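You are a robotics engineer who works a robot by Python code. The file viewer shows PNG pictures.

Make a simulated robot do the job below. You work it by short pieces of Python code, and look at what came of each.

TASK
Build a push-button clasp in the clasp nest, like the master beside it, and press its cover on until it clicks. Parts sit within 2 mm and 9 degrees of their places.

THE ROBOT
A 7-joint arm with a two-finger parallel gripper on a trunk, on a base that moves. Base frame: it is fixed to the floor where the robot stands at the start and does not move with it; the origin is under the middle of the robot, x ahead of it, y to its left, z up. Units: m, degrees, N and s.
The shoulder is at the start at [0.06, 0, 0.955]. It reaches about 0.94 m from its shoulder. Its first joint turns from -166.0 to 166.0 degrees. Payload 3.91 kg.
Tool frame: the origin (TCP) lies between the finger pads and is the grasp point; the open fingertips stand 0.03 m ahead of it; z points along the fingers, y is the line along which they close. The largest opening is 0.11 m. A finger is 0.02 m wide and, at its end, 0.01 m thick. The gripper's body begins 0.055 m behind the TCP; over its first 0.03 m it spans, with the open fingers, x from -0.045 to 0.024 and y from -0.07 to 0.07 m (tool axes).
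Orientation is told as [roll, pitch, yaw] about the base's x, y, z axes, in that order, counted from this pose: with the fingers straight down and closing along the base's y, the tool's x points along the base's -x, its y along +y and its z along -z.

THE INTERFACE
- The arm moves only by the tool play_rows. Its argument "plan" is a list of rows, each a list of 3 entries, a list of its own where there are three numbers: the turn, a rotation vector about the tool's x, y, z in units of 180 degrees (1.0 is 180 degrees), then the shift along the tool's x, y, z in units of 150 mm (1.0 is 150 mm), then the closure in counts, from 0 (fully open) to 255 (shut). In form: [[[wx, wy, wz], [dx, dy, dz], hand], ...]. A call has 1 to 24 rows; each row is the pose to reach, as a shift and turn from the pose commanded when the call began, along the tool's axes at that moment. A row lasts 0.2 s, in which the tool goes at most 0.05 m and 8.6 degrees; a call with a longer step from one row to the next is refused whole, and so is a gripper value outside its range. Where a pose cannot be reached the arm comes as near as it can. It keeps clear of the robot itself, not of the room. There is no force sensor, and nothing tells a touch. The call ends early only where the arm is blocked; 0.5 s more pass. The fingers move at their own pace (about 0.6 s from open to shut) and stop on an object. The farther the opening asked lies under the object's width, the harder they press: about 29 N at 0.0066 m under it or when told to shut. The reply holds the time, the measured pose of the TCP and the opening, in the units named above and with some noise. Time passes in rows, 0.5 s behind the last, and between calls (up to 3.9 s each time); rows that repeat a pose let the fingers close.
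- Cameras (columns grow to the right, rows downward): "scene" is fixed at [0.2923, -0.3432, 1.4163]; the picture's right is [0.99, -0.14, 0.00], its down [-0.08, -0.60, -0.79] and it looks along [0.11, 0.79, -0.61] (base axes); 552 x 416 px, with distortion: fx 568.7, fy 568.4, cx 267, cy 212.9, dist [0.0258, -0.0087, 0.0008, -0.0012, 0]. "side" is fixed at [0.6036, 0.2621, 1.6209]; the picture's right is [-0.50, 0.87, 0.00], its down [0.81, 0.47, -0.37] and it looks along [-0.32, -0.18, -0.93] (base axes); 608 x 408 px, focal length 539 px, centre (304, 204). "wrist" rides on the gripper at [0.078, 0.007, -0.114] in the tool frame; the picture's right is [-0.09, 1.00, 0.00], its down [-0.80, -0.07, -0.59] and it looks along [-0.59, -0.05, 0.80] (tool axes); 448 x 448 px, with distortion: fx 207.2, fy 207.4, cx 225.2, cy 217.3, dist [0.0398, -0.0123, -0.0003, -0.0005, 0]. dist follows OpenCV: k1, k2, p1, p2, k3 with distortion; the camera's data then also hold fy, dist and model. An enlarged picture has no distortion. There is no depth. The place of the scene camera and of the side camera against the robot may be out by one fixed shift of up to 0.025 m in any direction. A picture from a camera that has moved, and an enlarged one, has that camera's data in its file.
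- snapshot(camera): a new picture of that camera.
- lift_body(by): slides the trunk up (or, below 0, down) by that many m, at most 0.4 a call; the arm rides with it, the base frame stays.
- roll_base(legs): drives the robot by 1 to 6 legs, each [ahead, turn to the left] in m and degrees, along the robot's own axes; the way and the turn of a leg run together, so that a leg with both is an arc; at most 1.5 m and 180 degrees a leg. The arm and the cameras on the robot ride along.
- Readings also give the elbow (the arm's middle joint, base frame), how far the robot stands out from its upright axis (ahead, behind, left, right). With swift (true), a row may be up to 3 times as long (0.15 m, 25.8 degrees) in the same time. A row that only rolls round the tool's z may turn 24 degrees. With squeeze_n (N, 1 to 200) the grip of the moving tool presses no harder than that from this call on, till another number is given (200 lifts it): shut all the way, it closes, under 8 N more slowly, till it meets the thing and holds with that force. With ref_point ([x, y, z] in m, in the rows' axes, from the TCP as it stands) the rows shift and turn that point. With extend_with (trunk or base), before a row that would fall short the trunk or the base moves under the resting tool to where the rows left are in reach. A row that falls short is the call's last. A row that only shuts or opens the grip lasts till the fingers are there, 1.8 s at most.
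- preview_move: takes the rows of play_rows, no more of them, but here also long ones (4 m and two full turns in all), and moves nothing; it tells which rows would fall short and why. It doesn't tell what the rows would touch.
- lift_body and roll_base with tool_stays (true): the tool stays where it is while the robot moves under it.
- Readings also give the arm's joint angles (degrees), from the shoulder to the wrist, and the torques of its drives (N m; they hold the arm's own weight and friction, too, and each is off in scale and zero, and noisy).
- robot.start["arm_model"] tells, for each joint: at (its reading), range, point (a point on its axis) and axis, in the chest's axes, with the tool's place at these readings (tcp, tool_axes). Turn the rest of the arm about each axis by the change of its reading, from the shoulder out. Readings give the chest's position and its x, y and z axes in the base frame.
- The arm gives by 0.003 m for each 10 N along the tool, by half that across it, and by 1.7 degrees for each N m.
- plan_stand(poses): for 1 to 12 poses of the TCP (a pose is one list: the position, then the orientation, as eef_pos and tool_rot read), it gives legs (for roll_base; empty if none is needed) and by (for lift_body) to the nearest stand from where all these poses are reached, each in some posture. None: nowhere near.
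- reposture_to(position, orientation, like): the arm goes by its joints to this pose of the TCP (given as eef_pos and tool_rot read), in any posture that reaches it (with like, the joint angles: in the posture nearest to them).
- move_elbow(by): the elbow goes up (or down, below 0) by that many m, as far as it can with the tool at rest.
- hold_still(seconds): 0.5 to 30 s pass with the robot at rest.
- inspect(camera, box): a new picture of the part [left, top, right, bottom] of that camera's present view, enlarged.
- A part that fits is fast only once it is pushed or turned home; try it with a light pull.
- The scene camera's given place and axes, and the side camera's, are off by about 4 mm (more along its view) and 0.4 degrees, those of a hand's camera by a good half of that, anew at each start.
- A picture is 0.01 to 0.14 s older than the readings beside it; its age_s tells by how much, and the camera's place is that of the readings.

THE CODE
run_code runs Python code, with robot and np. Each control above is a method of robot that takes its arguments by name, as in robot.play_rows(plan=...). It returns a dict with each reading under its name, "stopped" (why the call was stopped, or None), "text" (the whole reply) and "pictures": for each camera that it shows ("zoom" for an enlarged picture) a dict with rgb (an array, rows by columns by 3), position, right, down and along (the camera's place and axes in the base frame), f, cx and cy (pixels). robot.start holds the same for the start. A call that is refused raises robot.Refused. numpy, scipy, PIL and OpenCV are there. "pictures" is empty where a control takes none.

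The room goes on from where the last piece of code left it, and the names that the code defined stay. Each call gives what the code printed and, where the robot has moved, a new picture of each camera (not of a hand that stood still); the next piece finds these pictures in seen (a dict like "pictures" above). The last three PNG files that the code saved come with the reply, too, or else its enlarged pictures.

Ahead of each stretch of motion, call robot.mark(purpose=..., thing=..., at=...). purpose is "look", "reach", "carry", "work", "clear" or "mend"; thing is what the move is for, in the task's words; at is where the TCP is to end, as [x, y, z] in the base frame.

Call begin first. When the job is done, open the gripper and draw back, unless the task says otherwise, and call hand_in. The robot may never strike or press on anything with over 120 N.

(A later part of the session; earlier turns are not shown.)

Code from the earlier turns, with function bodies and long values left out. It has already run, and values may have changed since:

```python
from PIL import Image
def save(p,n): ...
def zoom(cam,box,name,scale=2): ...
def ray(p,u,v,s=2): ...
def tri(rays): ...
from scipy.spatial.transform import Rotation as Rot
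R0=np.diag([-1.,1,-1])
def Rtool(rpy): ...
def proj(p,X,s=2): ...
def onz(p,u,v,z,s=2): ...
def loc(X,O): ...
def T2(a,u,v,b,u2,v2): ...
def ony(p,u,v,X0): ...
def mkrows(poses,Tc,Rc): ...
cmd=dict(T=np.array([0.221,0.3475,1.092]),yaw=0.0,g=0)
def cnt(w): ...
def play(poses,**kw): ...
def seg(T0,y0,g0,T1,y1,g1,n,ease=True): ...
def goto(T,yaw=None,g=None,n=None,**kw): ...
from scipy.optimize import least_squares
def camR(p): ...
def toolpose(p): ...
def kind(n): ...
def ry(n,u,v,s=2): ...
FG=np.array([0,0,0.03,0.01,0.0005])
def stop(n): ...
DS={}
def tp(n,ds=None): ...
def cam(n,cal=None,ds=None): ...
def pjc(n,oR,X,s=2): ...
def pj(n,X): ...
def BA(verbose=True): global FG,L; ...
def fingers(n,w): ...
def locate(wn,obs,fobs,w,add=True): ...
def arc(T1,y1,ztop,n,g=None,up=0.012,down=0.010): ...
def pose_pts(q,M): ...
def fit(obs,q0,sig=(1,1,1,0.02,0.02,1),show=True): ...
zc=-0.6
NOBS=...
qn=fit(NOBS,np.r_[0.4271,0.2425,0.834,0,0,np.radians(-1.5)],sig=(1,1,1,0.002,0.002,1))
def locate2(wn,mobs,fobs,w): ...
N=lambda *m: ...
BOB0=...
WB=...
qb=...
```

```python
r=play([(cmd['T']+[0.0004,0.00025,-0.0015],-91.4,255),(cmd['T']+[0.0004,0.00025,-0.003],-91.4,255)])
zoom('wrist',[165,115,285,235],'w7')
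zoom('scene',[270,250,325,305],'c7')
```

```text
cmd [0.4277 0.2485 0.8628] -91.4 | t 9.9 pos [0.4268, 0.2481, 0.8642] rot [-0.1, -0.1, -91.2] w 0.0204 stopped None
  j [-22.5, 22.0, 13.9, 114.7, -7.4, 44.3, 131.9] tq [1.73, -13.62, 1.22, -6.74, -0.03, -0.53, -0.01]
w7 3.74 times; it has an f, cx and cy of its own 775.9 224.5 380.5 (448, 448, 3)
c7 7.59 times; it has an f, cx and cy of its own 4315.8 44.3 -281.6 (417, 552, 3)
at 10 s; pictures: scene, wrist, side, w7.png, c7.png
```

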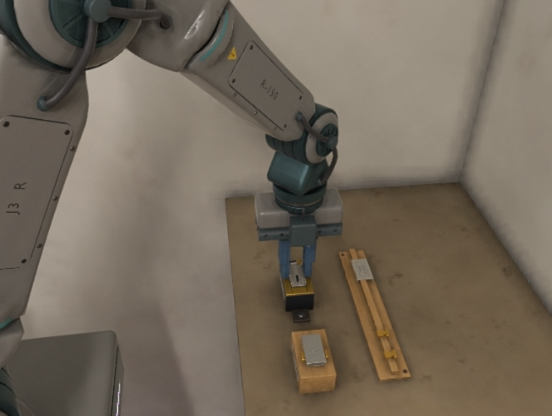

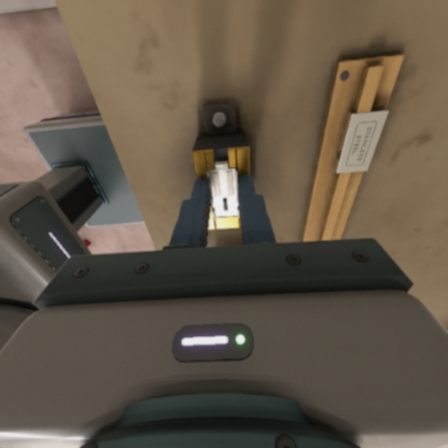

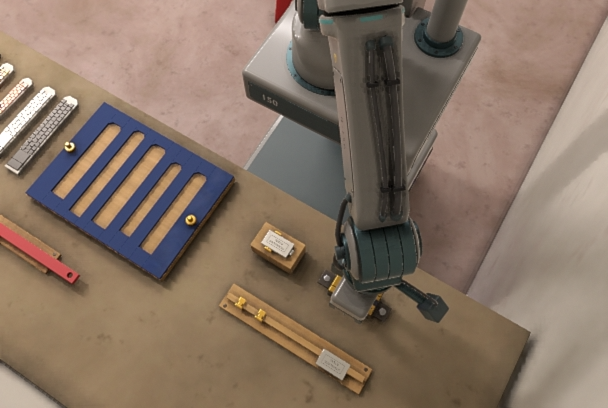

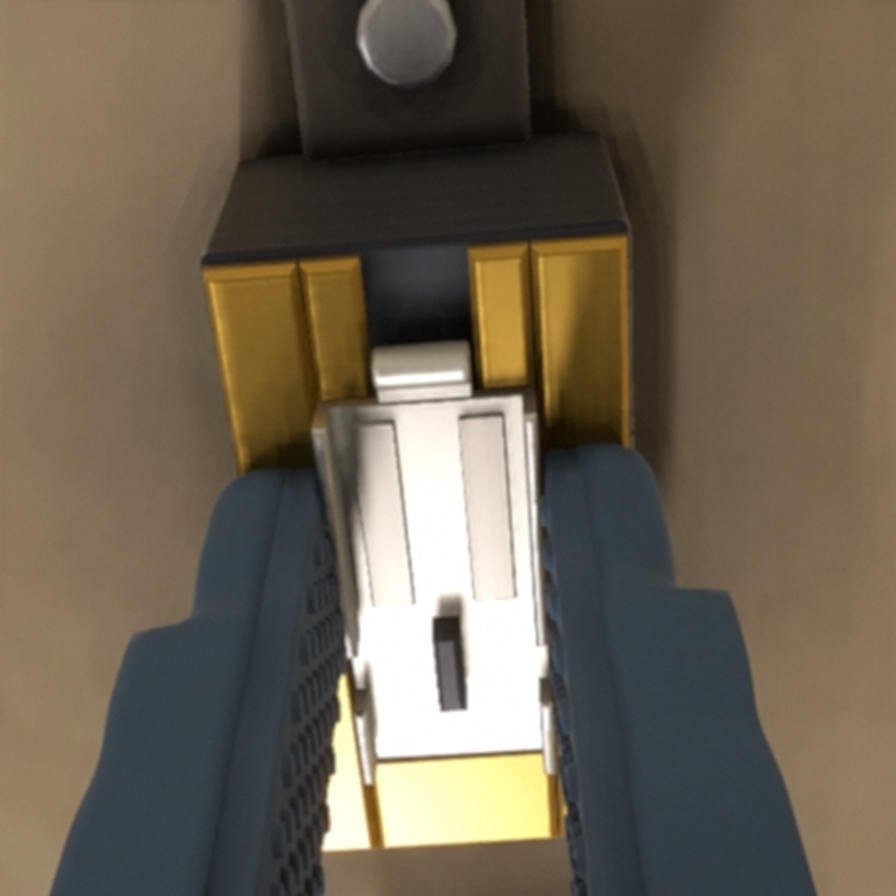

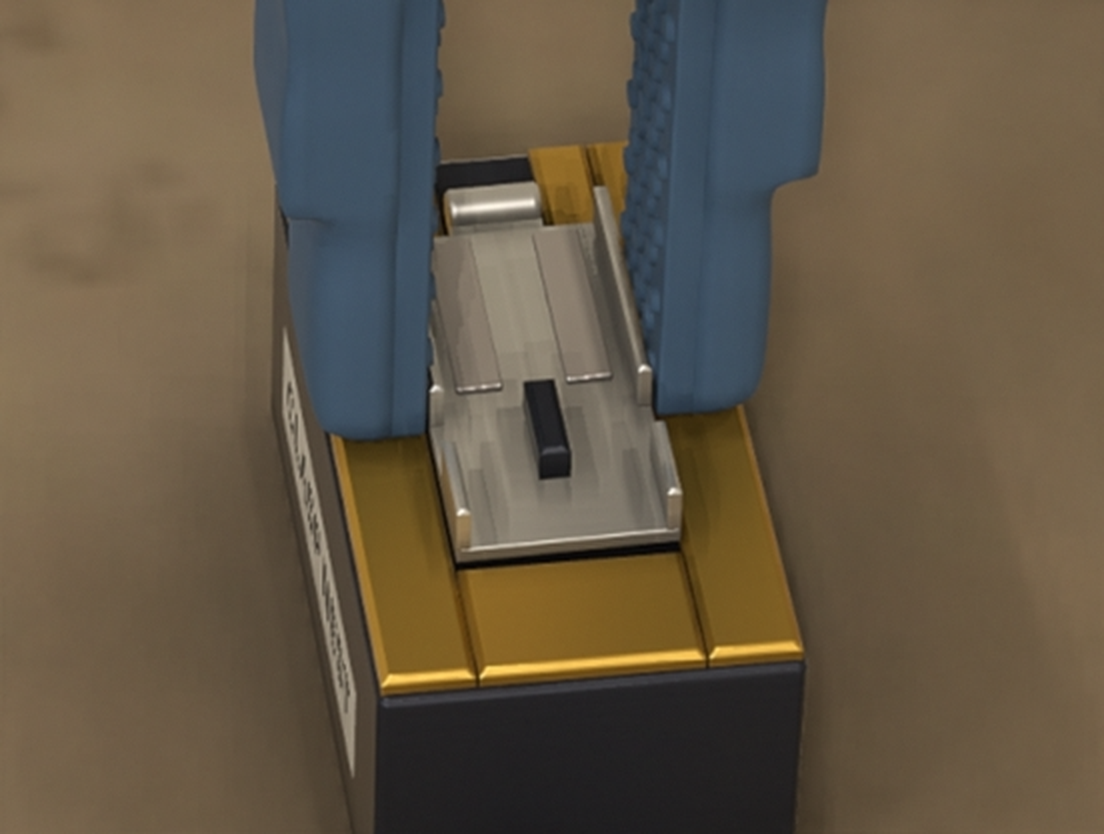

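```python
T,R=locate2('w7',[('w7',N(-10.6,34.9,zc),299,262),('w7',N(10.6,34.9,zc),531,244),('w7',N(-19.4,34.9,zc),204,270),('w7',N(19.4,34.9,zc),626,236),('w7',N(-5.1,34.9,zc),360,258),('w7',N(5.1,34.9,zc),469,249),
('w7',N(-10.6,-34.9,zc),378,846),('w7',N(10.6,-34.9,zc),558,836)],[('c7',-1,-1,425,434),('c7',-1,1,657,415)],0.0206)
qb=fit([('c7',(-9.85,-20.8,0),462,513),('c7',(9.85,-20.8,0),674,491),('c7',(9.85,20.8,0),601,187),('c7',(-10.45,-21,-6.5),457,563),('c7',(10.45,-21,-6.5),680,541)]+[('w7',)+o for o in WB],np.r_[0.427,0.2425,0.843,0,0,np.radians(-1.5)])
print('body-nest mm',(qb-qn)[:3]*1000,np.degrees(qb-qn)[3:])
zoom('wrist',[200,150,250,200],'w7_a')
zoom('scene',[285,272,315,296],'c7_a')
```

```text
d [-0.0004 -0.001   0.0002  0.0003  0.0001  0.0016] res px [[-0.0, 1.0], [-1.0, 0.0], [-0.0, 0.0], [0.0, 1.0], [-2.0, -0.0], [0.0, 0.0], [2.0, -0.0], [1.0, -1.0], [-2.0, 1.0], [2.0, -0.0]]
tool [0.4271 0.2478 0.8647] tip [0.4271 0.2479 0.835 ] rpy [ -0.15   0.02 -91.1 ] err vs cmd [-0.0006 -0.0007  0.0019]
fit [0.42691, 0.24318, 0.84069] [ 0.24 -0.95 -1.22] res px [[2.0, -1.0], [1.0, 0.0], [-1.0, -1.0], [-0.0, 1.0], [-0.0, 1.0], [-1.0, 1.0], [-1.0, 1.0], [-0.0, -1.0], [1.0, -0.0], [0.0, 0.0], [0.0, -1.0]]
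body-nest mm [-0.1077  0.558   6.6105] [ 0.0725 -0.9546  0.1709]
w7_a 8.97 times; it has an f, cx and cy of its own 1858.6 225.7 601.5 (448, 448, 3)
c7_a 15.50 times; it has an f, cx and cy of its own 8817.5 -235.7 -893.6 (417, 552, 3)
at 10 s; pictures: w7_a.png, c7_a.png
```

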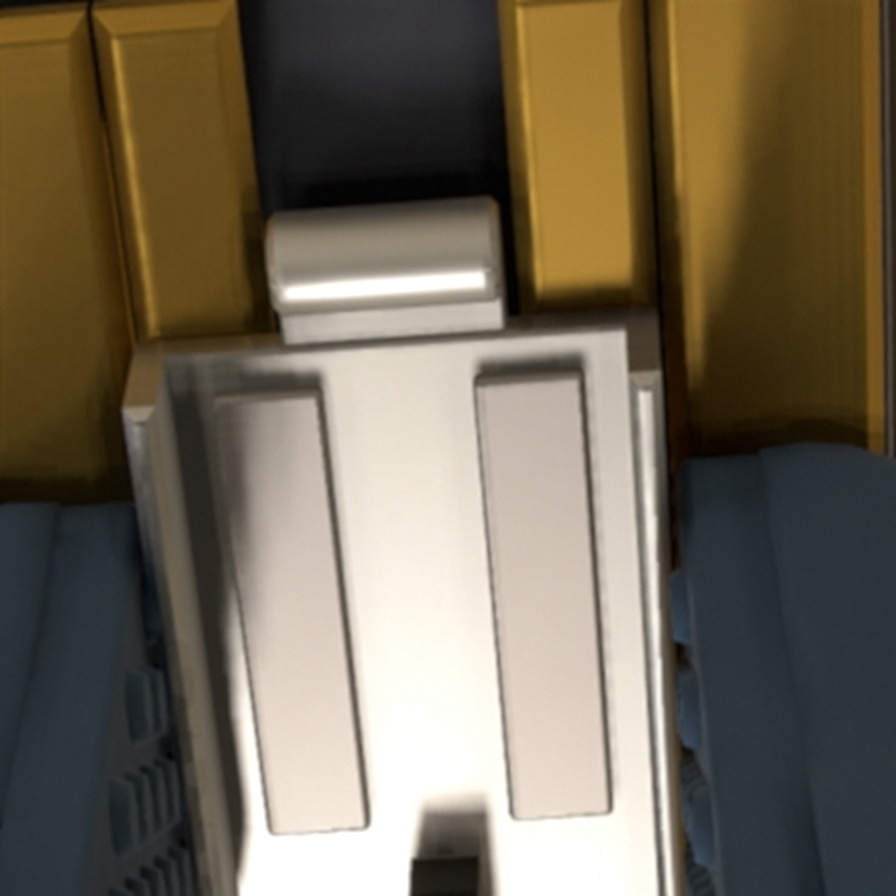

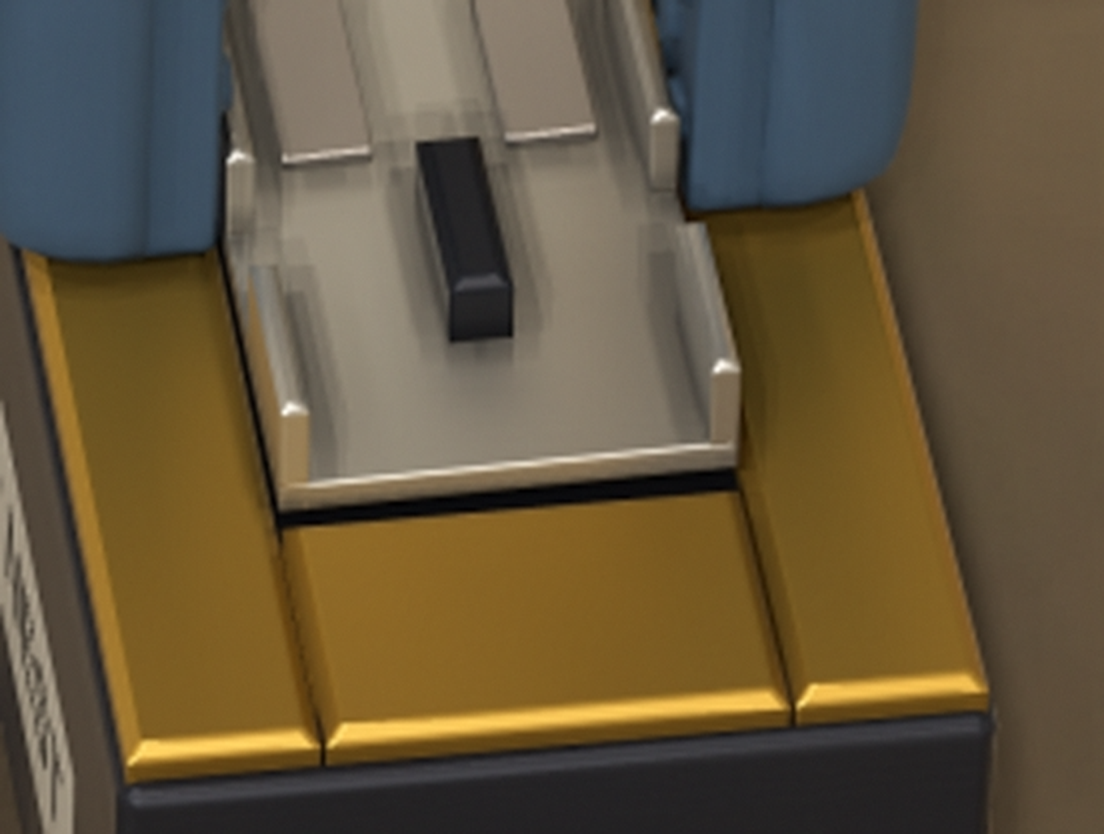

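```python
r=play([(cmd['T']+[0.0001,-0.0007,-0.0001],-91.5,255),(cmd['T']+[0.0001,-0.0007,-0.0009],-91.5,255)])
zoom('wrist',[165,115,285,235],'w8')
zoom('scene',[270,250,325,305],'c8')
zoom('scene',[285,272,315,296],'c8_a')
```

```text
cmd [0.4278 0.2478 0.8619] -91.5 | t 10.4 pos [0.4267, 0.2481, 0.8642] rot [0.0, 0.0, -91.2] w 0.0204 stopped None
  j [-22.5, 21.9, 13.9, 114.7, -7.4, 44.2, 131.9] tq [0.74, -12.3, 1.48, -5.86, 0.06, -0.28, 0.02]
w8 3.74 times; it has an f, cx and cy of its own 775.9 224.5 380.5 (448, 448, 3)
c8 7.59 times; it has an f, cx and cy of its own 4315.8 44.3 -281.6 (417, 552, 3)
c8_a 15.50 times; it has an f, cx and cy of its own 8817.5 -235.7 -893.6 (417, 552, 3)
at 10 s; pictures: scene, wrist, side, w8.png, c8.png, c8_a.png
```

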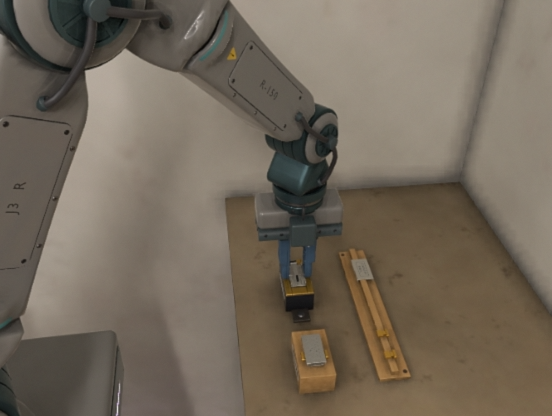

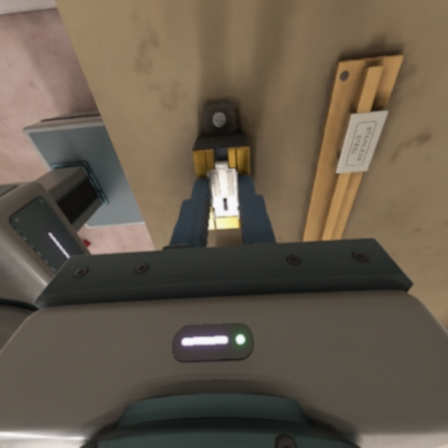

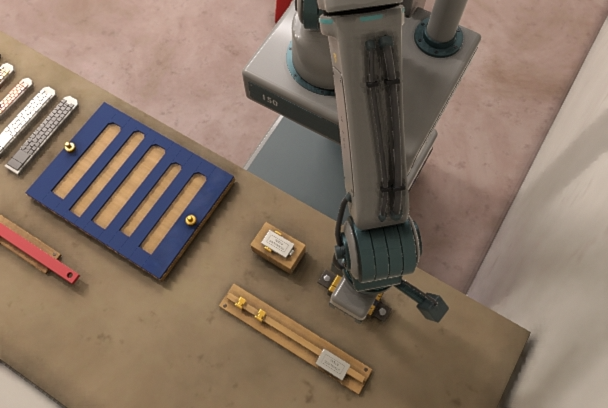

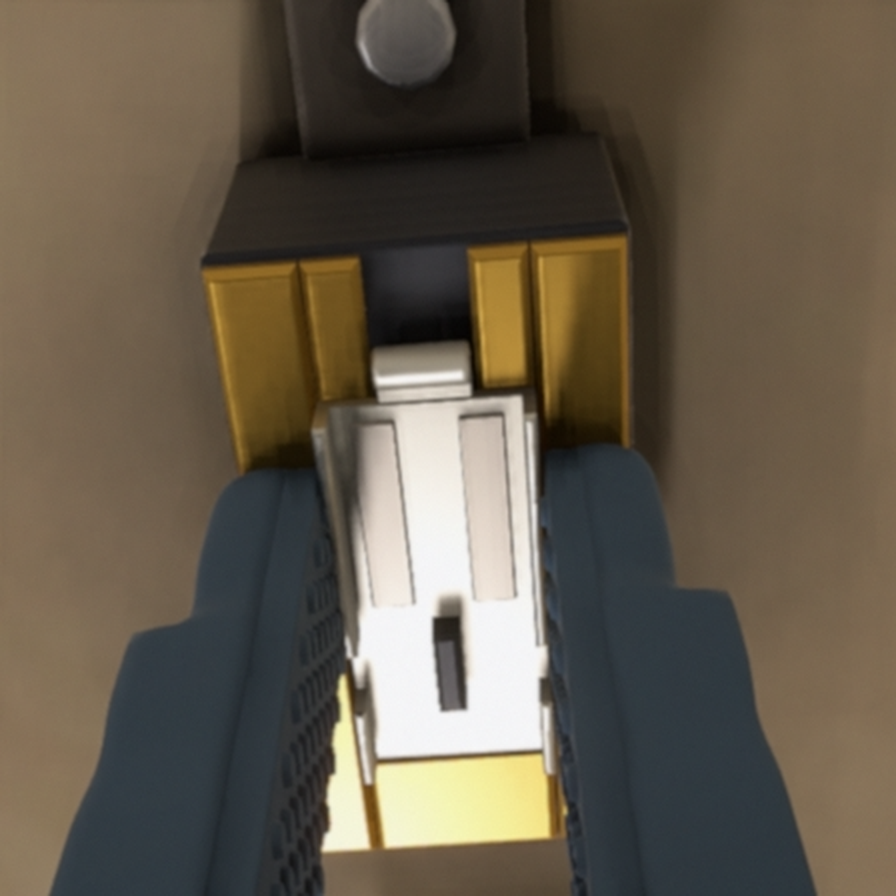

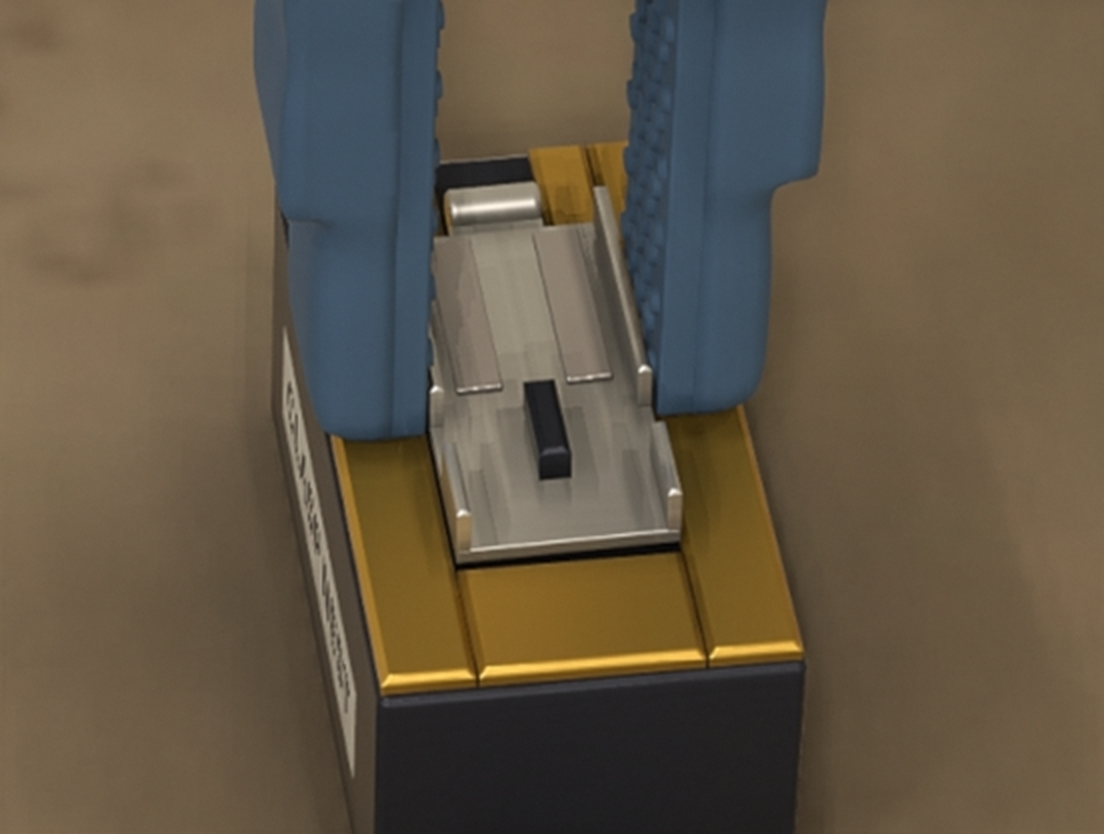

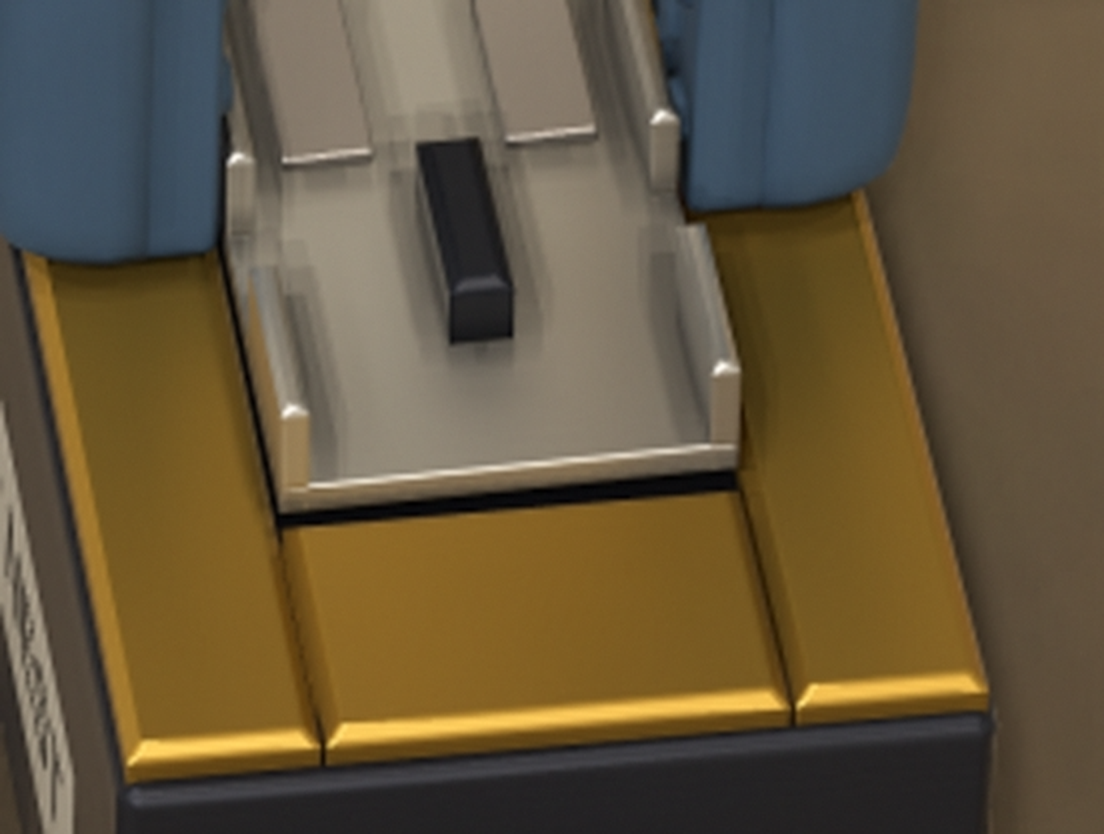

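```python
r=play([(cmd['T']+[0.0,0,0.0016],-91.5,255)])
zoom('wrist',[165,115,285,235],'w9')
zoom('scene',[270,250,325,305],'c9')
zoom('scene',[285,272,315,296],'c9_a')
```

```text
cmd [0.4278 0.2478 0.8635] -91.5 | t 11.0 pos [0.4271, 0.2481, 0.8642] rot [-0.2, 0.1, -91.4] w 0.0204 stopped None
  j [-22.5, 22.0, 13.8, 114.6, -7.3, 44.3, 132.0] tq [0.79, -12.99, 0.65, -7.17, -0.02, -0.57, 0.08]
w9 3.74 times; it has an f, cx and cy of its own 775.9 224.5 380.5 (448, 448, 3)
c9 7.59 times; it has an f, cx and cy of its own 4315.8 44.3 -281.6 (417, 552, 3)
c9_a 15.50 times; it has an f, cx and cy of its own 8817.5 -235.7 -893.6 (417, 552, 3)
at 11 s; pictures: scene, wrist, side, w9.png, c9.png, c9_a.png
```

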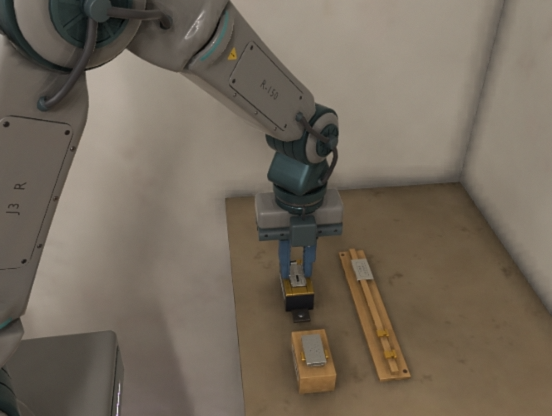

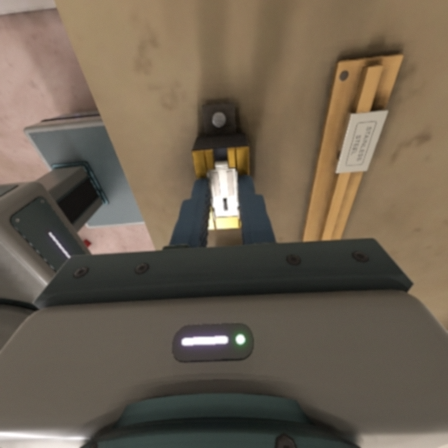

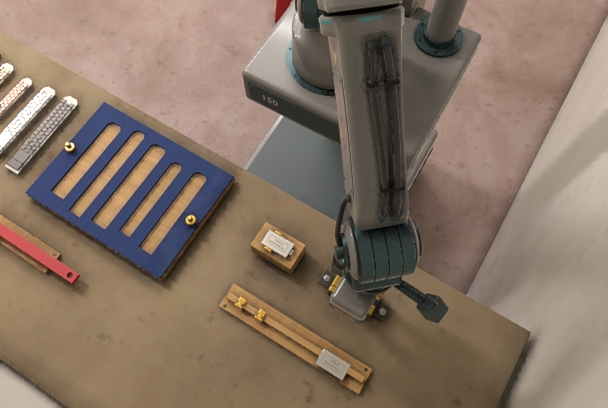

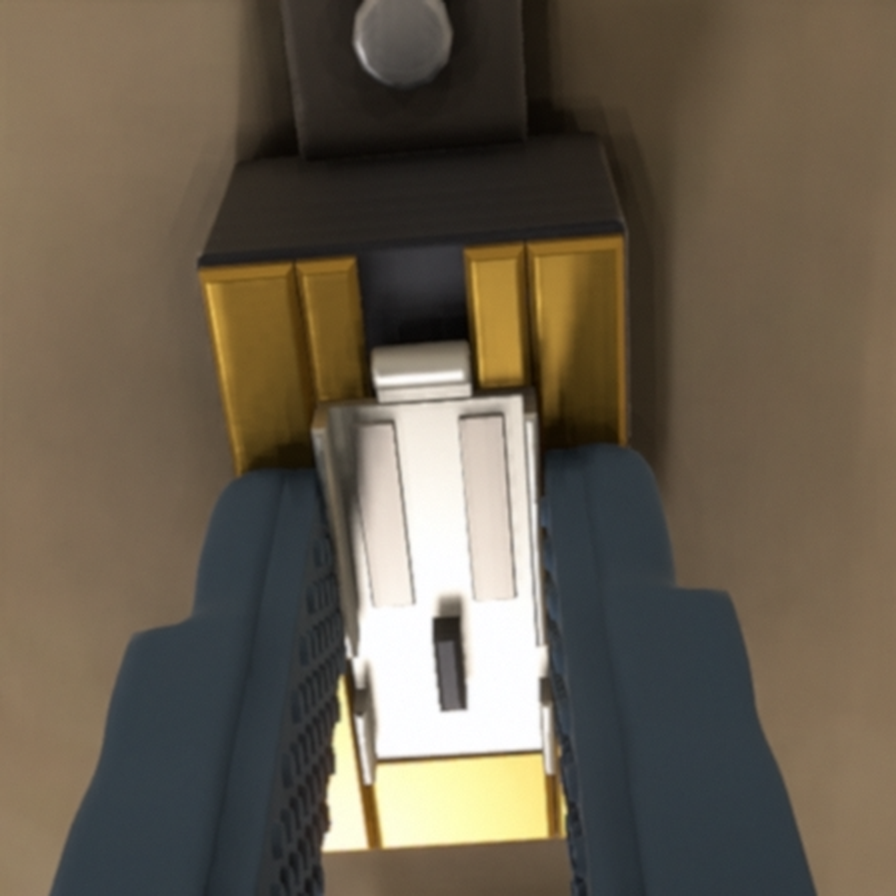

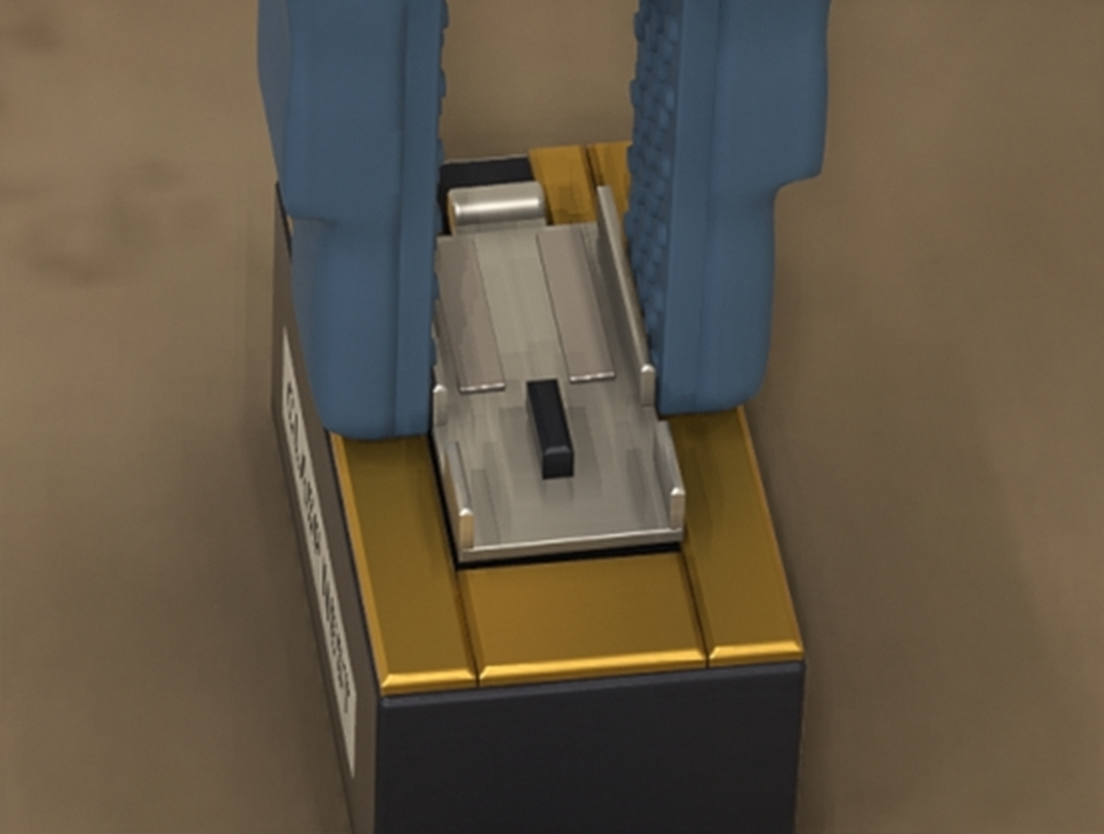

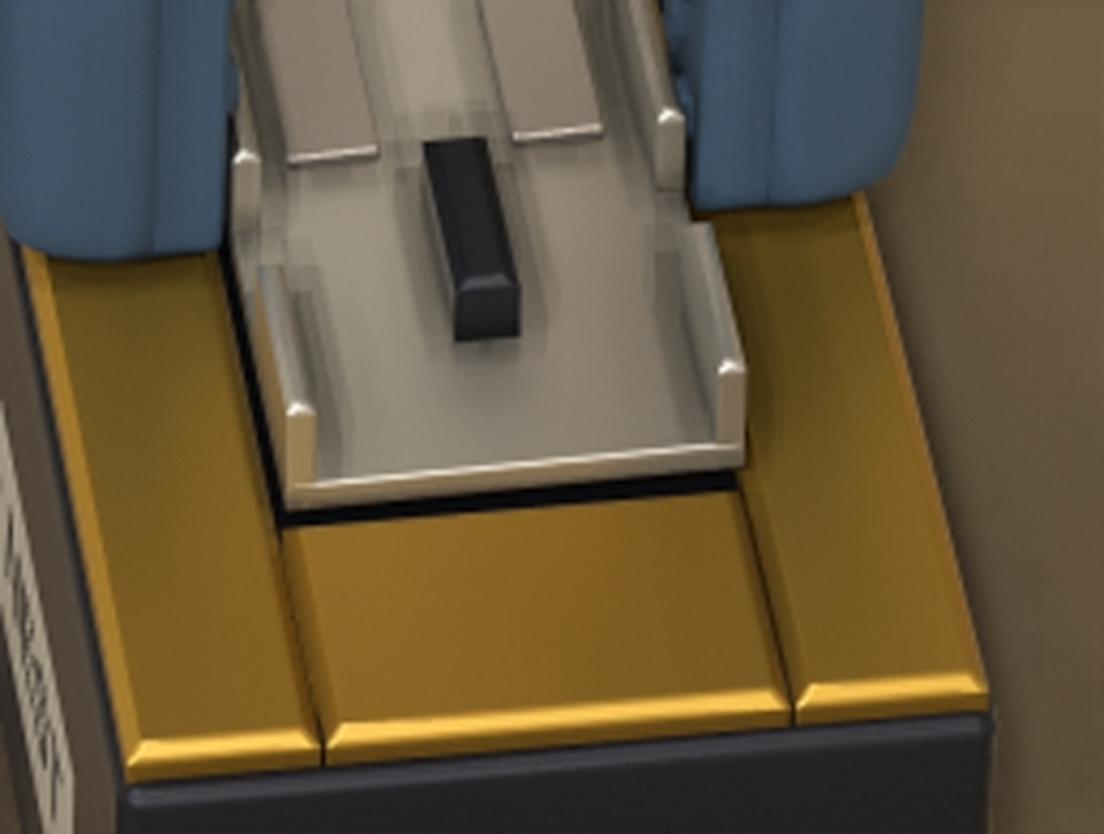

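```python
import cv2
def gray(n): return cv2.cvtColor(np.asarray(Image.open(n+'.png').convert('RGB')),cv2.COLOR_RGB2GRAY).astype(np.float32)
def track(a,b,pts,h=22,s=70):
    A=np.pad(gray(a),200,mode='edge');B=np.pad(gray(b),200,mode='edge');out=[]
    for u,v in pts:
        U,V=int(round(u))+200,int(round(v))+200
        m=cv2.matchTemplate(B[V-h-s:V+h+s+1,U-h-s:U+h+s+1],A[V-h:V+h+1,U-h:U+h+1],cv2.TM_CCOEFF_NORMED)
        j,i=np.unravel_index(m.argmax(),m.shape);j=np.clip(j,1,2*s-1);i=np.clip(i,1,2*s-1)
        dx=0.5*(m[j,i-1]-m[j,i+1])/(m[j,i-1]-2*m[j,i]+m[j,i+1]);dy=0.5*(m[j-1,i]-m[j+1,i])/(m[j-1,i]-2*m[j,i]+m[j+1,i])
        out.append((u+i+dx-s,v+j+dy-s))
    return out
W7=[((-10.6,34.9,zc),299,262),((10.6,34.9,zc),531,244),((-19.4,34.9,zc),204,270),((19.4,34.9,zc),626,236),((-5.1,34.9,zc),360,258),((5.1,34.9,zc),469,249),((-10.6,-34.9,zc),378,846),((10.6,-34.9,zc),558,836)]
C7=[((-9.85,-20.8,0),462,513),((9.85,-20.8,0),674,491),((9.85,20.8,0),601,187),((-10.45,-21,-6.5),457,563),((10.45,-21,-6.5),680,541)]
def bodyoff(i):
    w,c='w%d'%i,'c%d'%i
    zoom('wrist',[165,115,285,235],w);zoom('scene',[270,250,325,305],c)
    pw=track('w7',w,[o[1:] for o in W7],s=30);d=np.array(track('c7',c,[(553,430)],h=50,s=30)[0])-[553,430];df=np.array(track('c7',c,[(760,190)],h=50,s=30)[0])-[760,190];print('shift',d,df)
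    locate2(w,[(w,N(*o[0]),*p) for o,p in zip(W7,pw)],[(c,-1,-1,425+df[0],434+df[1]),(c,-1,1,657+df[0],415+df[1])],0.0206)
    qb=fit([(c,m,u+d[0],v+d[1]) for m,u,v in C7]+[(w,)+o for o in WB],np.r_[0.427,0.2425,0.843,0,0,np.radians(-1.5)],show=False)
    print('body-nest mm',(qb-qn)[:3]*1000,np.degrees(qb-qn)[3:])
r=play([(cmd['T']+[-0.0004,-0.0008,0.0002],-91.55,255)])
bodyoff(10)
zoom('scene',[285,272,315,296],'c10_a')
```

```text
cmd [0.4274 0.247  0.8637] -91.55 | t 11.4 pos [0.4271, 0.248, 0.8642] rot [0.0, -0.1, -91.7] w 0.0204 stopped None
  j [-22.5, 21.9, 13.8, 114.7, -7.3, 44.2, 132.1] tq [2.11, -13.5, 0.48, -5.68, -0.07, 0.07, -0.02]
w10 3.74 times; it has an f, cx and cy of its own 775.9 224.5 380.5 (448, 448, 3)
c10 7.59 times; it has an f, cx and cy of its own 4315.8 44.3 -281.6 (417, 552, 3)
shift [2.9173 0.4907] [3.3757 1.8833]
d [-0.      0.0002  0.0007  0.0004  0.0001  0.0022] res px [[-0.0, 0.0], [-1.0, 0.0], [-1.0, 0.0], [1.0, 0.0], [-2.0, -0.0], [1.0, 0.0], [2.0, 0.0], [0.0, -1.0], [-3.0, 0.0], [1.0, 0.0]]
tool [0.4274 0.2476 0.8646] tip [0.4274 0.2478 0.8349] rpy [ -0.05   0.13 -91.48] err vs cmd [0.     0.0006 0.0009]
body-nest mm [0.2027 0.5116 6.5507] [ 0.0926 -1.253  -0.0667]
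c10_a 15.50 times; it has an f, cx and cy of its own 8817.5 -235.7 -893.6 (417, 552, 3)
at 11 s; pictures: scene, wrist, side, w10.png, c10.png, c10_a.png
```

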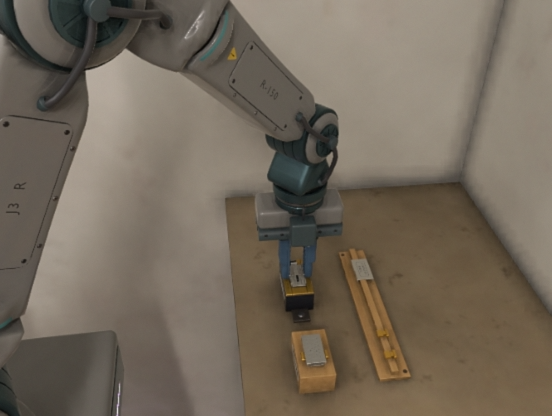

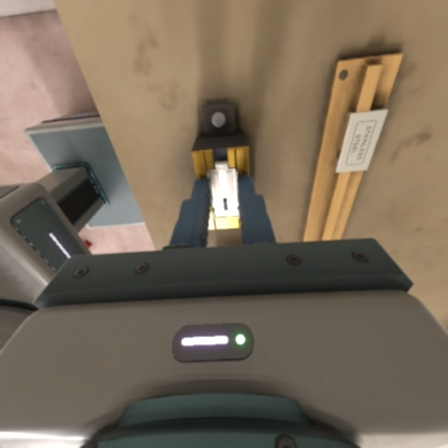

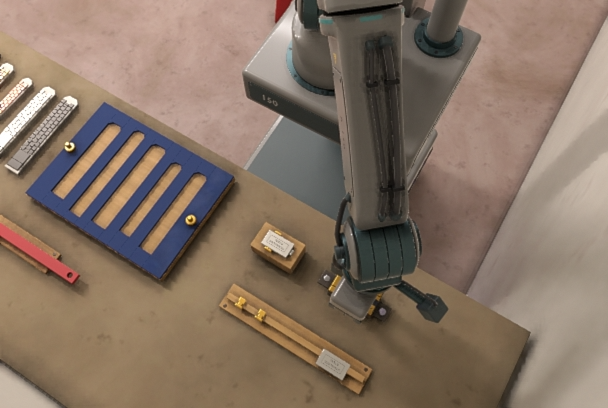

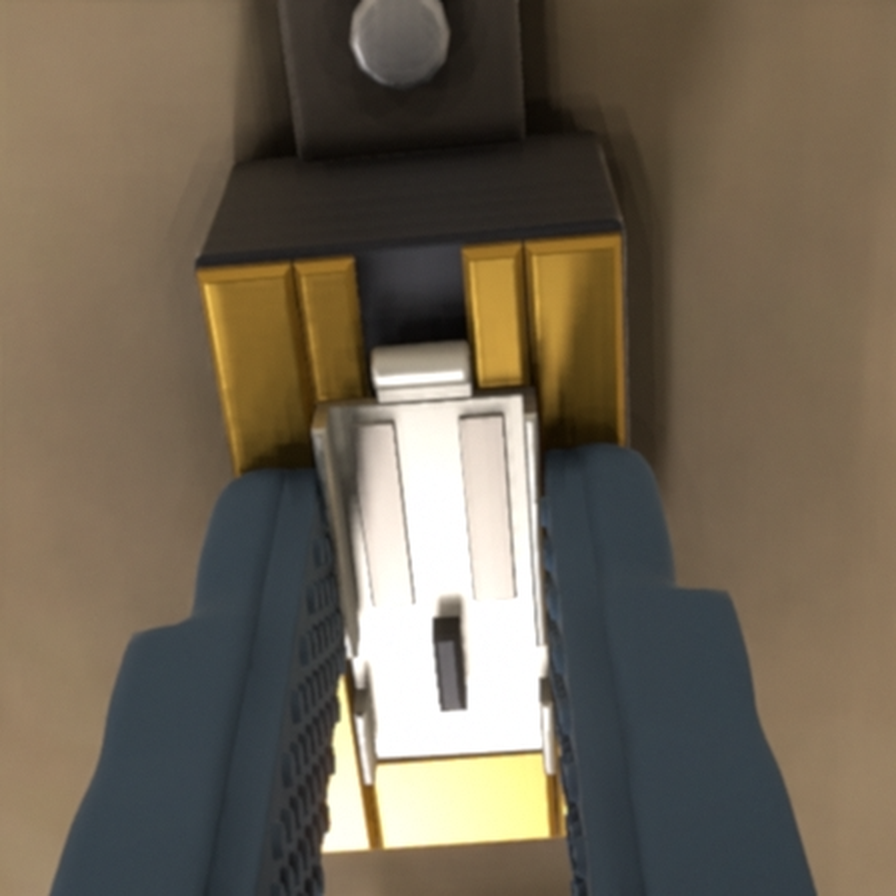

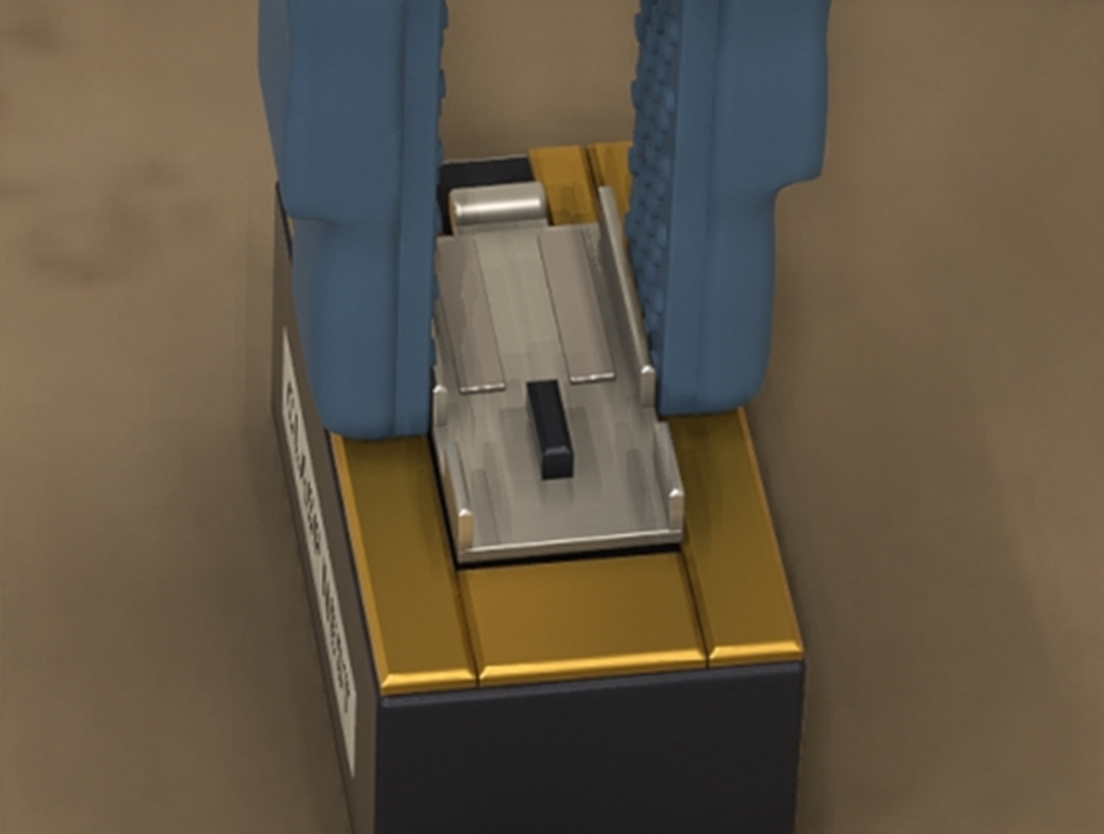

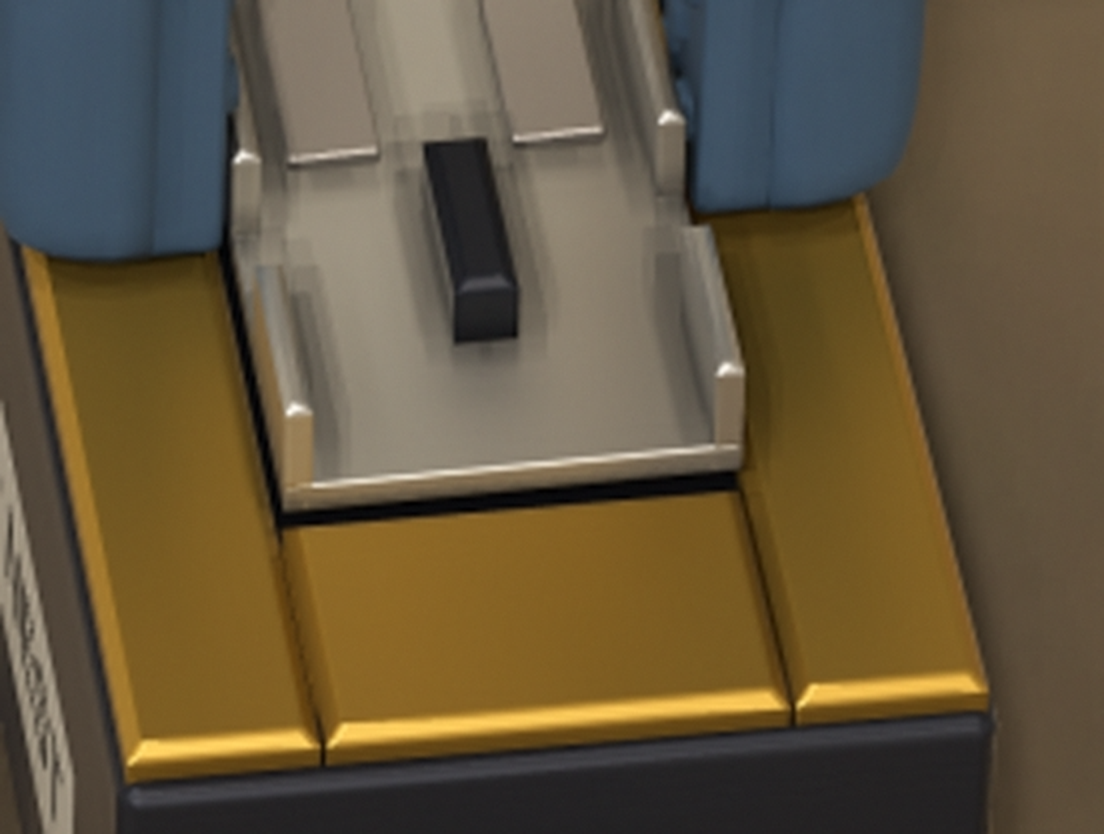

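```python
r=play([(cmd['T']+[-0.0001,0.0,0.0011],-91.55,255)])
bodyoff(11)
zoom('scene',[285,272,315,296],'c11_a')
```

```text
cmd [0.4273 0.247  0.8648] -91.55 | t 11.9 pos [0.4281, 0.2472, 0.8637] rot [0.1, 0.1, -91.7] w 0.0204 stopped None
  j [-22.5, 21.8, 13.7, 114.8, -7.3, 44.2, 132.1] tq [0.27, -13.75, 1.25, -7.4, 0.02, -0.13, 0.05]
w11 3.74 times; it has an f, cx and cy of its own 775.9 224.5 380.5 (448, 448, 3)
c11 7.59 times; it has an f, cx and cy of its own 4315.8 44.3 -281.6 (417, 552, 3)
shift [3.3005 7.3914] [4.0508 8.6127]
d [ 0.0004 -0.0001  0.0013  0.0003 -0.0001  0.0027] res px [[-0.0, 1.0], [-1.0, 0.0], [-1.0, -0.0], [0.0, 1.0], [-2.0, -0.0], [0.0, 0.0], [2.0, 0.0], [1.0, -1.0], [-3.0, 0.0], [1.0, 0.0]]
tool [0.4274 0.2468 0.8646] tip [0.4273 0.2469 0.8349] rpy [ -0.14   0.07 -91.57] err vs cmd [ 0.0001 -0.0003 -0.0002]
body-nest mm [ 0.0906 -0.4085  6.5559] [ 0.0146 -1.2671 -0.1291]
c11_a 15.50 times; it has an f, cx and cy of its own 8817.5 -235.7 -893.6 (417, 552, 3)
at 12 s; pictures: scene, wrist, side, w11.png, c11.png, c11_a.png
```

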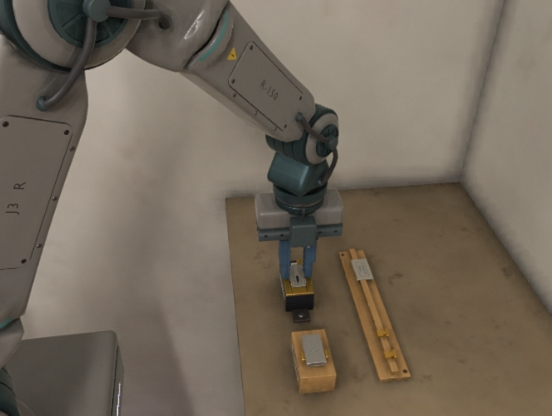

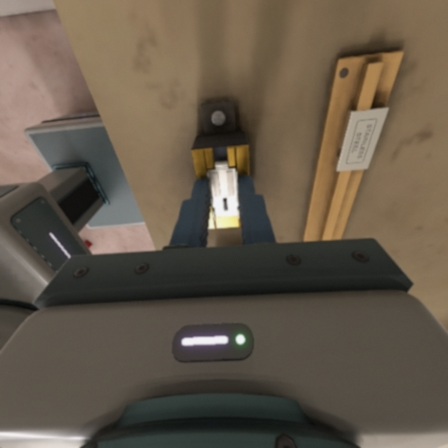

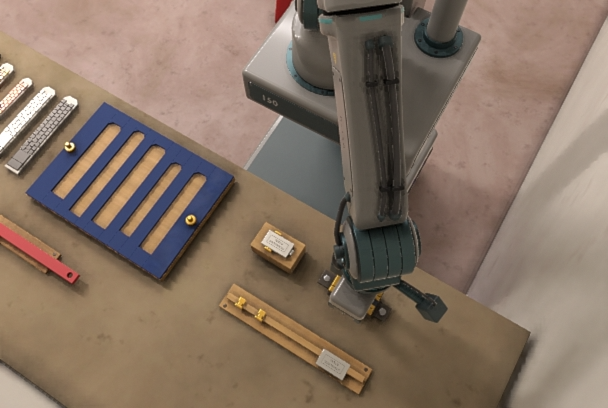

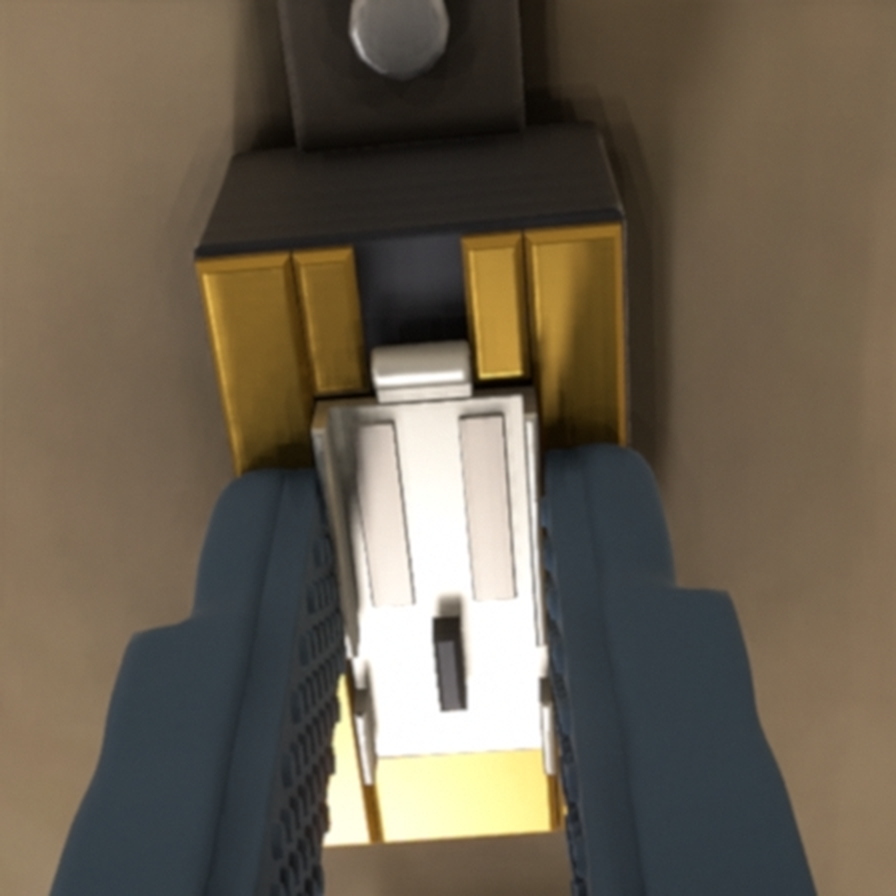

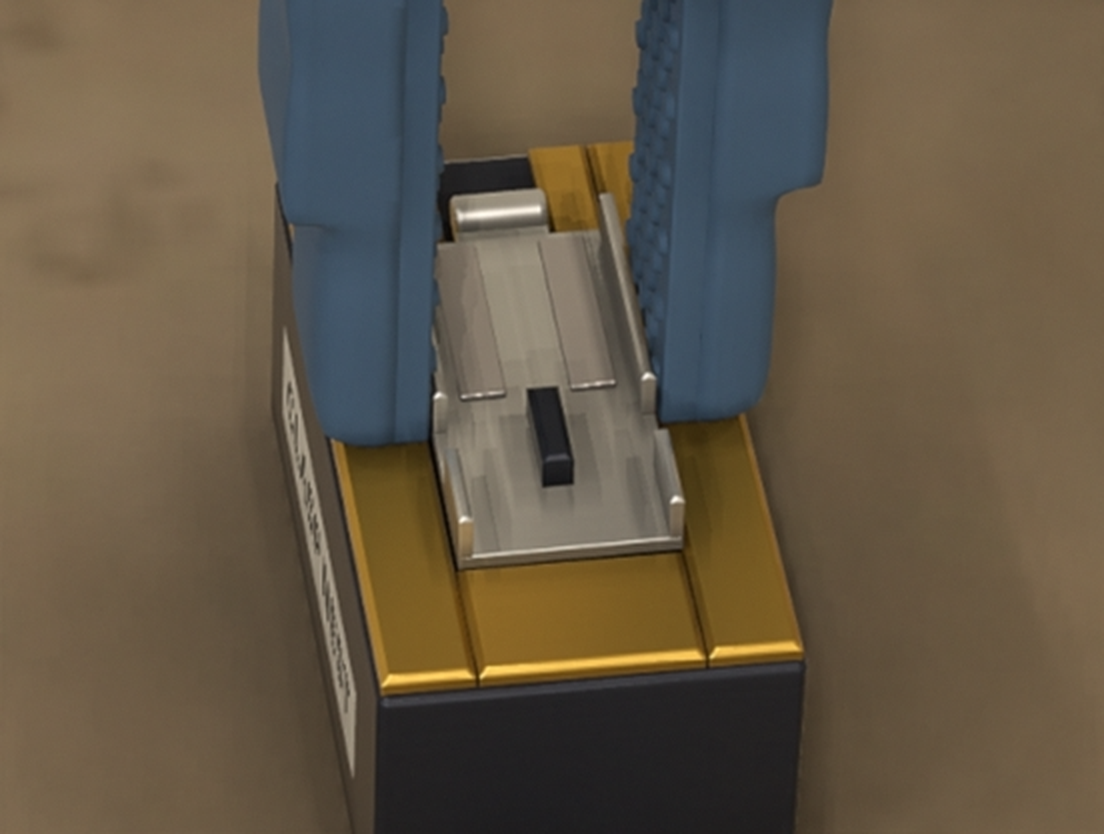

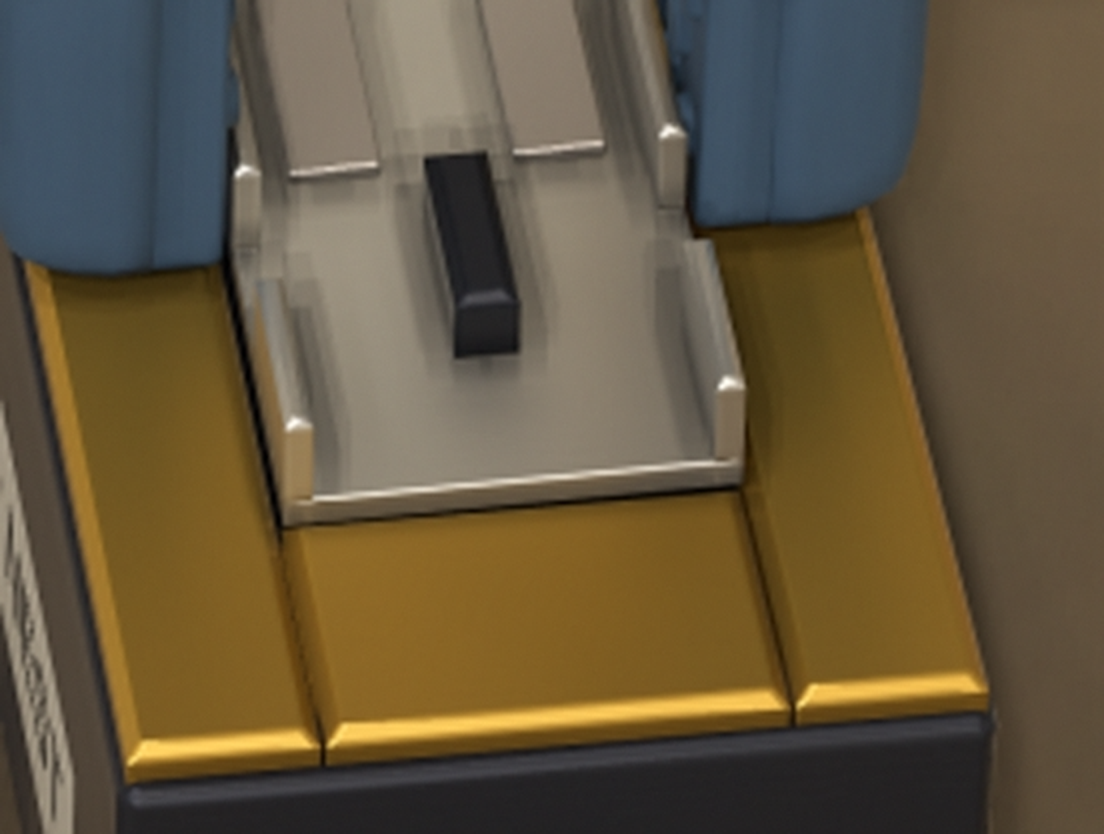

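```python
r=play([(cmd['T']+[-0.0002,0.00055,0.0002],-91.5,255)])
bodyoff(12)
zoom('scene',[285,272,315,296],'c12_a')
```

```text
cmd [0.4271 0.2476 0.865 ] -91.5 | t 12.6 pos [0.4262, 0.2493, 0.8643] rot [-0.1, 0.0, -91.7] w 0.0204 stopped None
  j [-22.6, 21.9, 13.7, 114.8, -7.3, 44.3, 132.3] tq [1.12, -14.17, 1.26, -7.1, 0.03, -0.19, -0.03]
w12 3.74 times; it has an f, cx and cy of its own 775.9 224.5 380.5 (448, 448, 3)
c12 7.59 times; it has an f, cx and cy of its own 4315.8 44.3 -281.6 (417, 552, 3)
shift [-4.2091 -3.1438] [-3.5016 -1.9408]
d [ 0.0001  0.0003  0.0005  0.0005 -0.      0.0024] res px [[-0.0, 1.0], [-1.0, 0.0], [0.0, 0.0], [0.0, 0.0], [-2.0, -0.0], [0.0, 0.0], [2.0, -0.0], [1.0, -1.0], [-2.0, 0.0], [2.0, 0.0]]
tool [0.4269 0.2479 0.8649] tip [0.4269 0.2479 0.8353] rpy [ -0.09  -0.   -91.56] err vs cmd [-0.0002  0.0003 -0.0001]
body-nest mm [-0.4065  0.6796  6.9377] [ 0.0484 -1.307  -0.1535]
c12_a 15.50 times; it has an f, cx and cy of its own 8817.5 -235.7 -893.6 (417, 552, 3)
at 13 s; pictures: scene, wrist, side, w12.png, c12.png, c12_a.png
```

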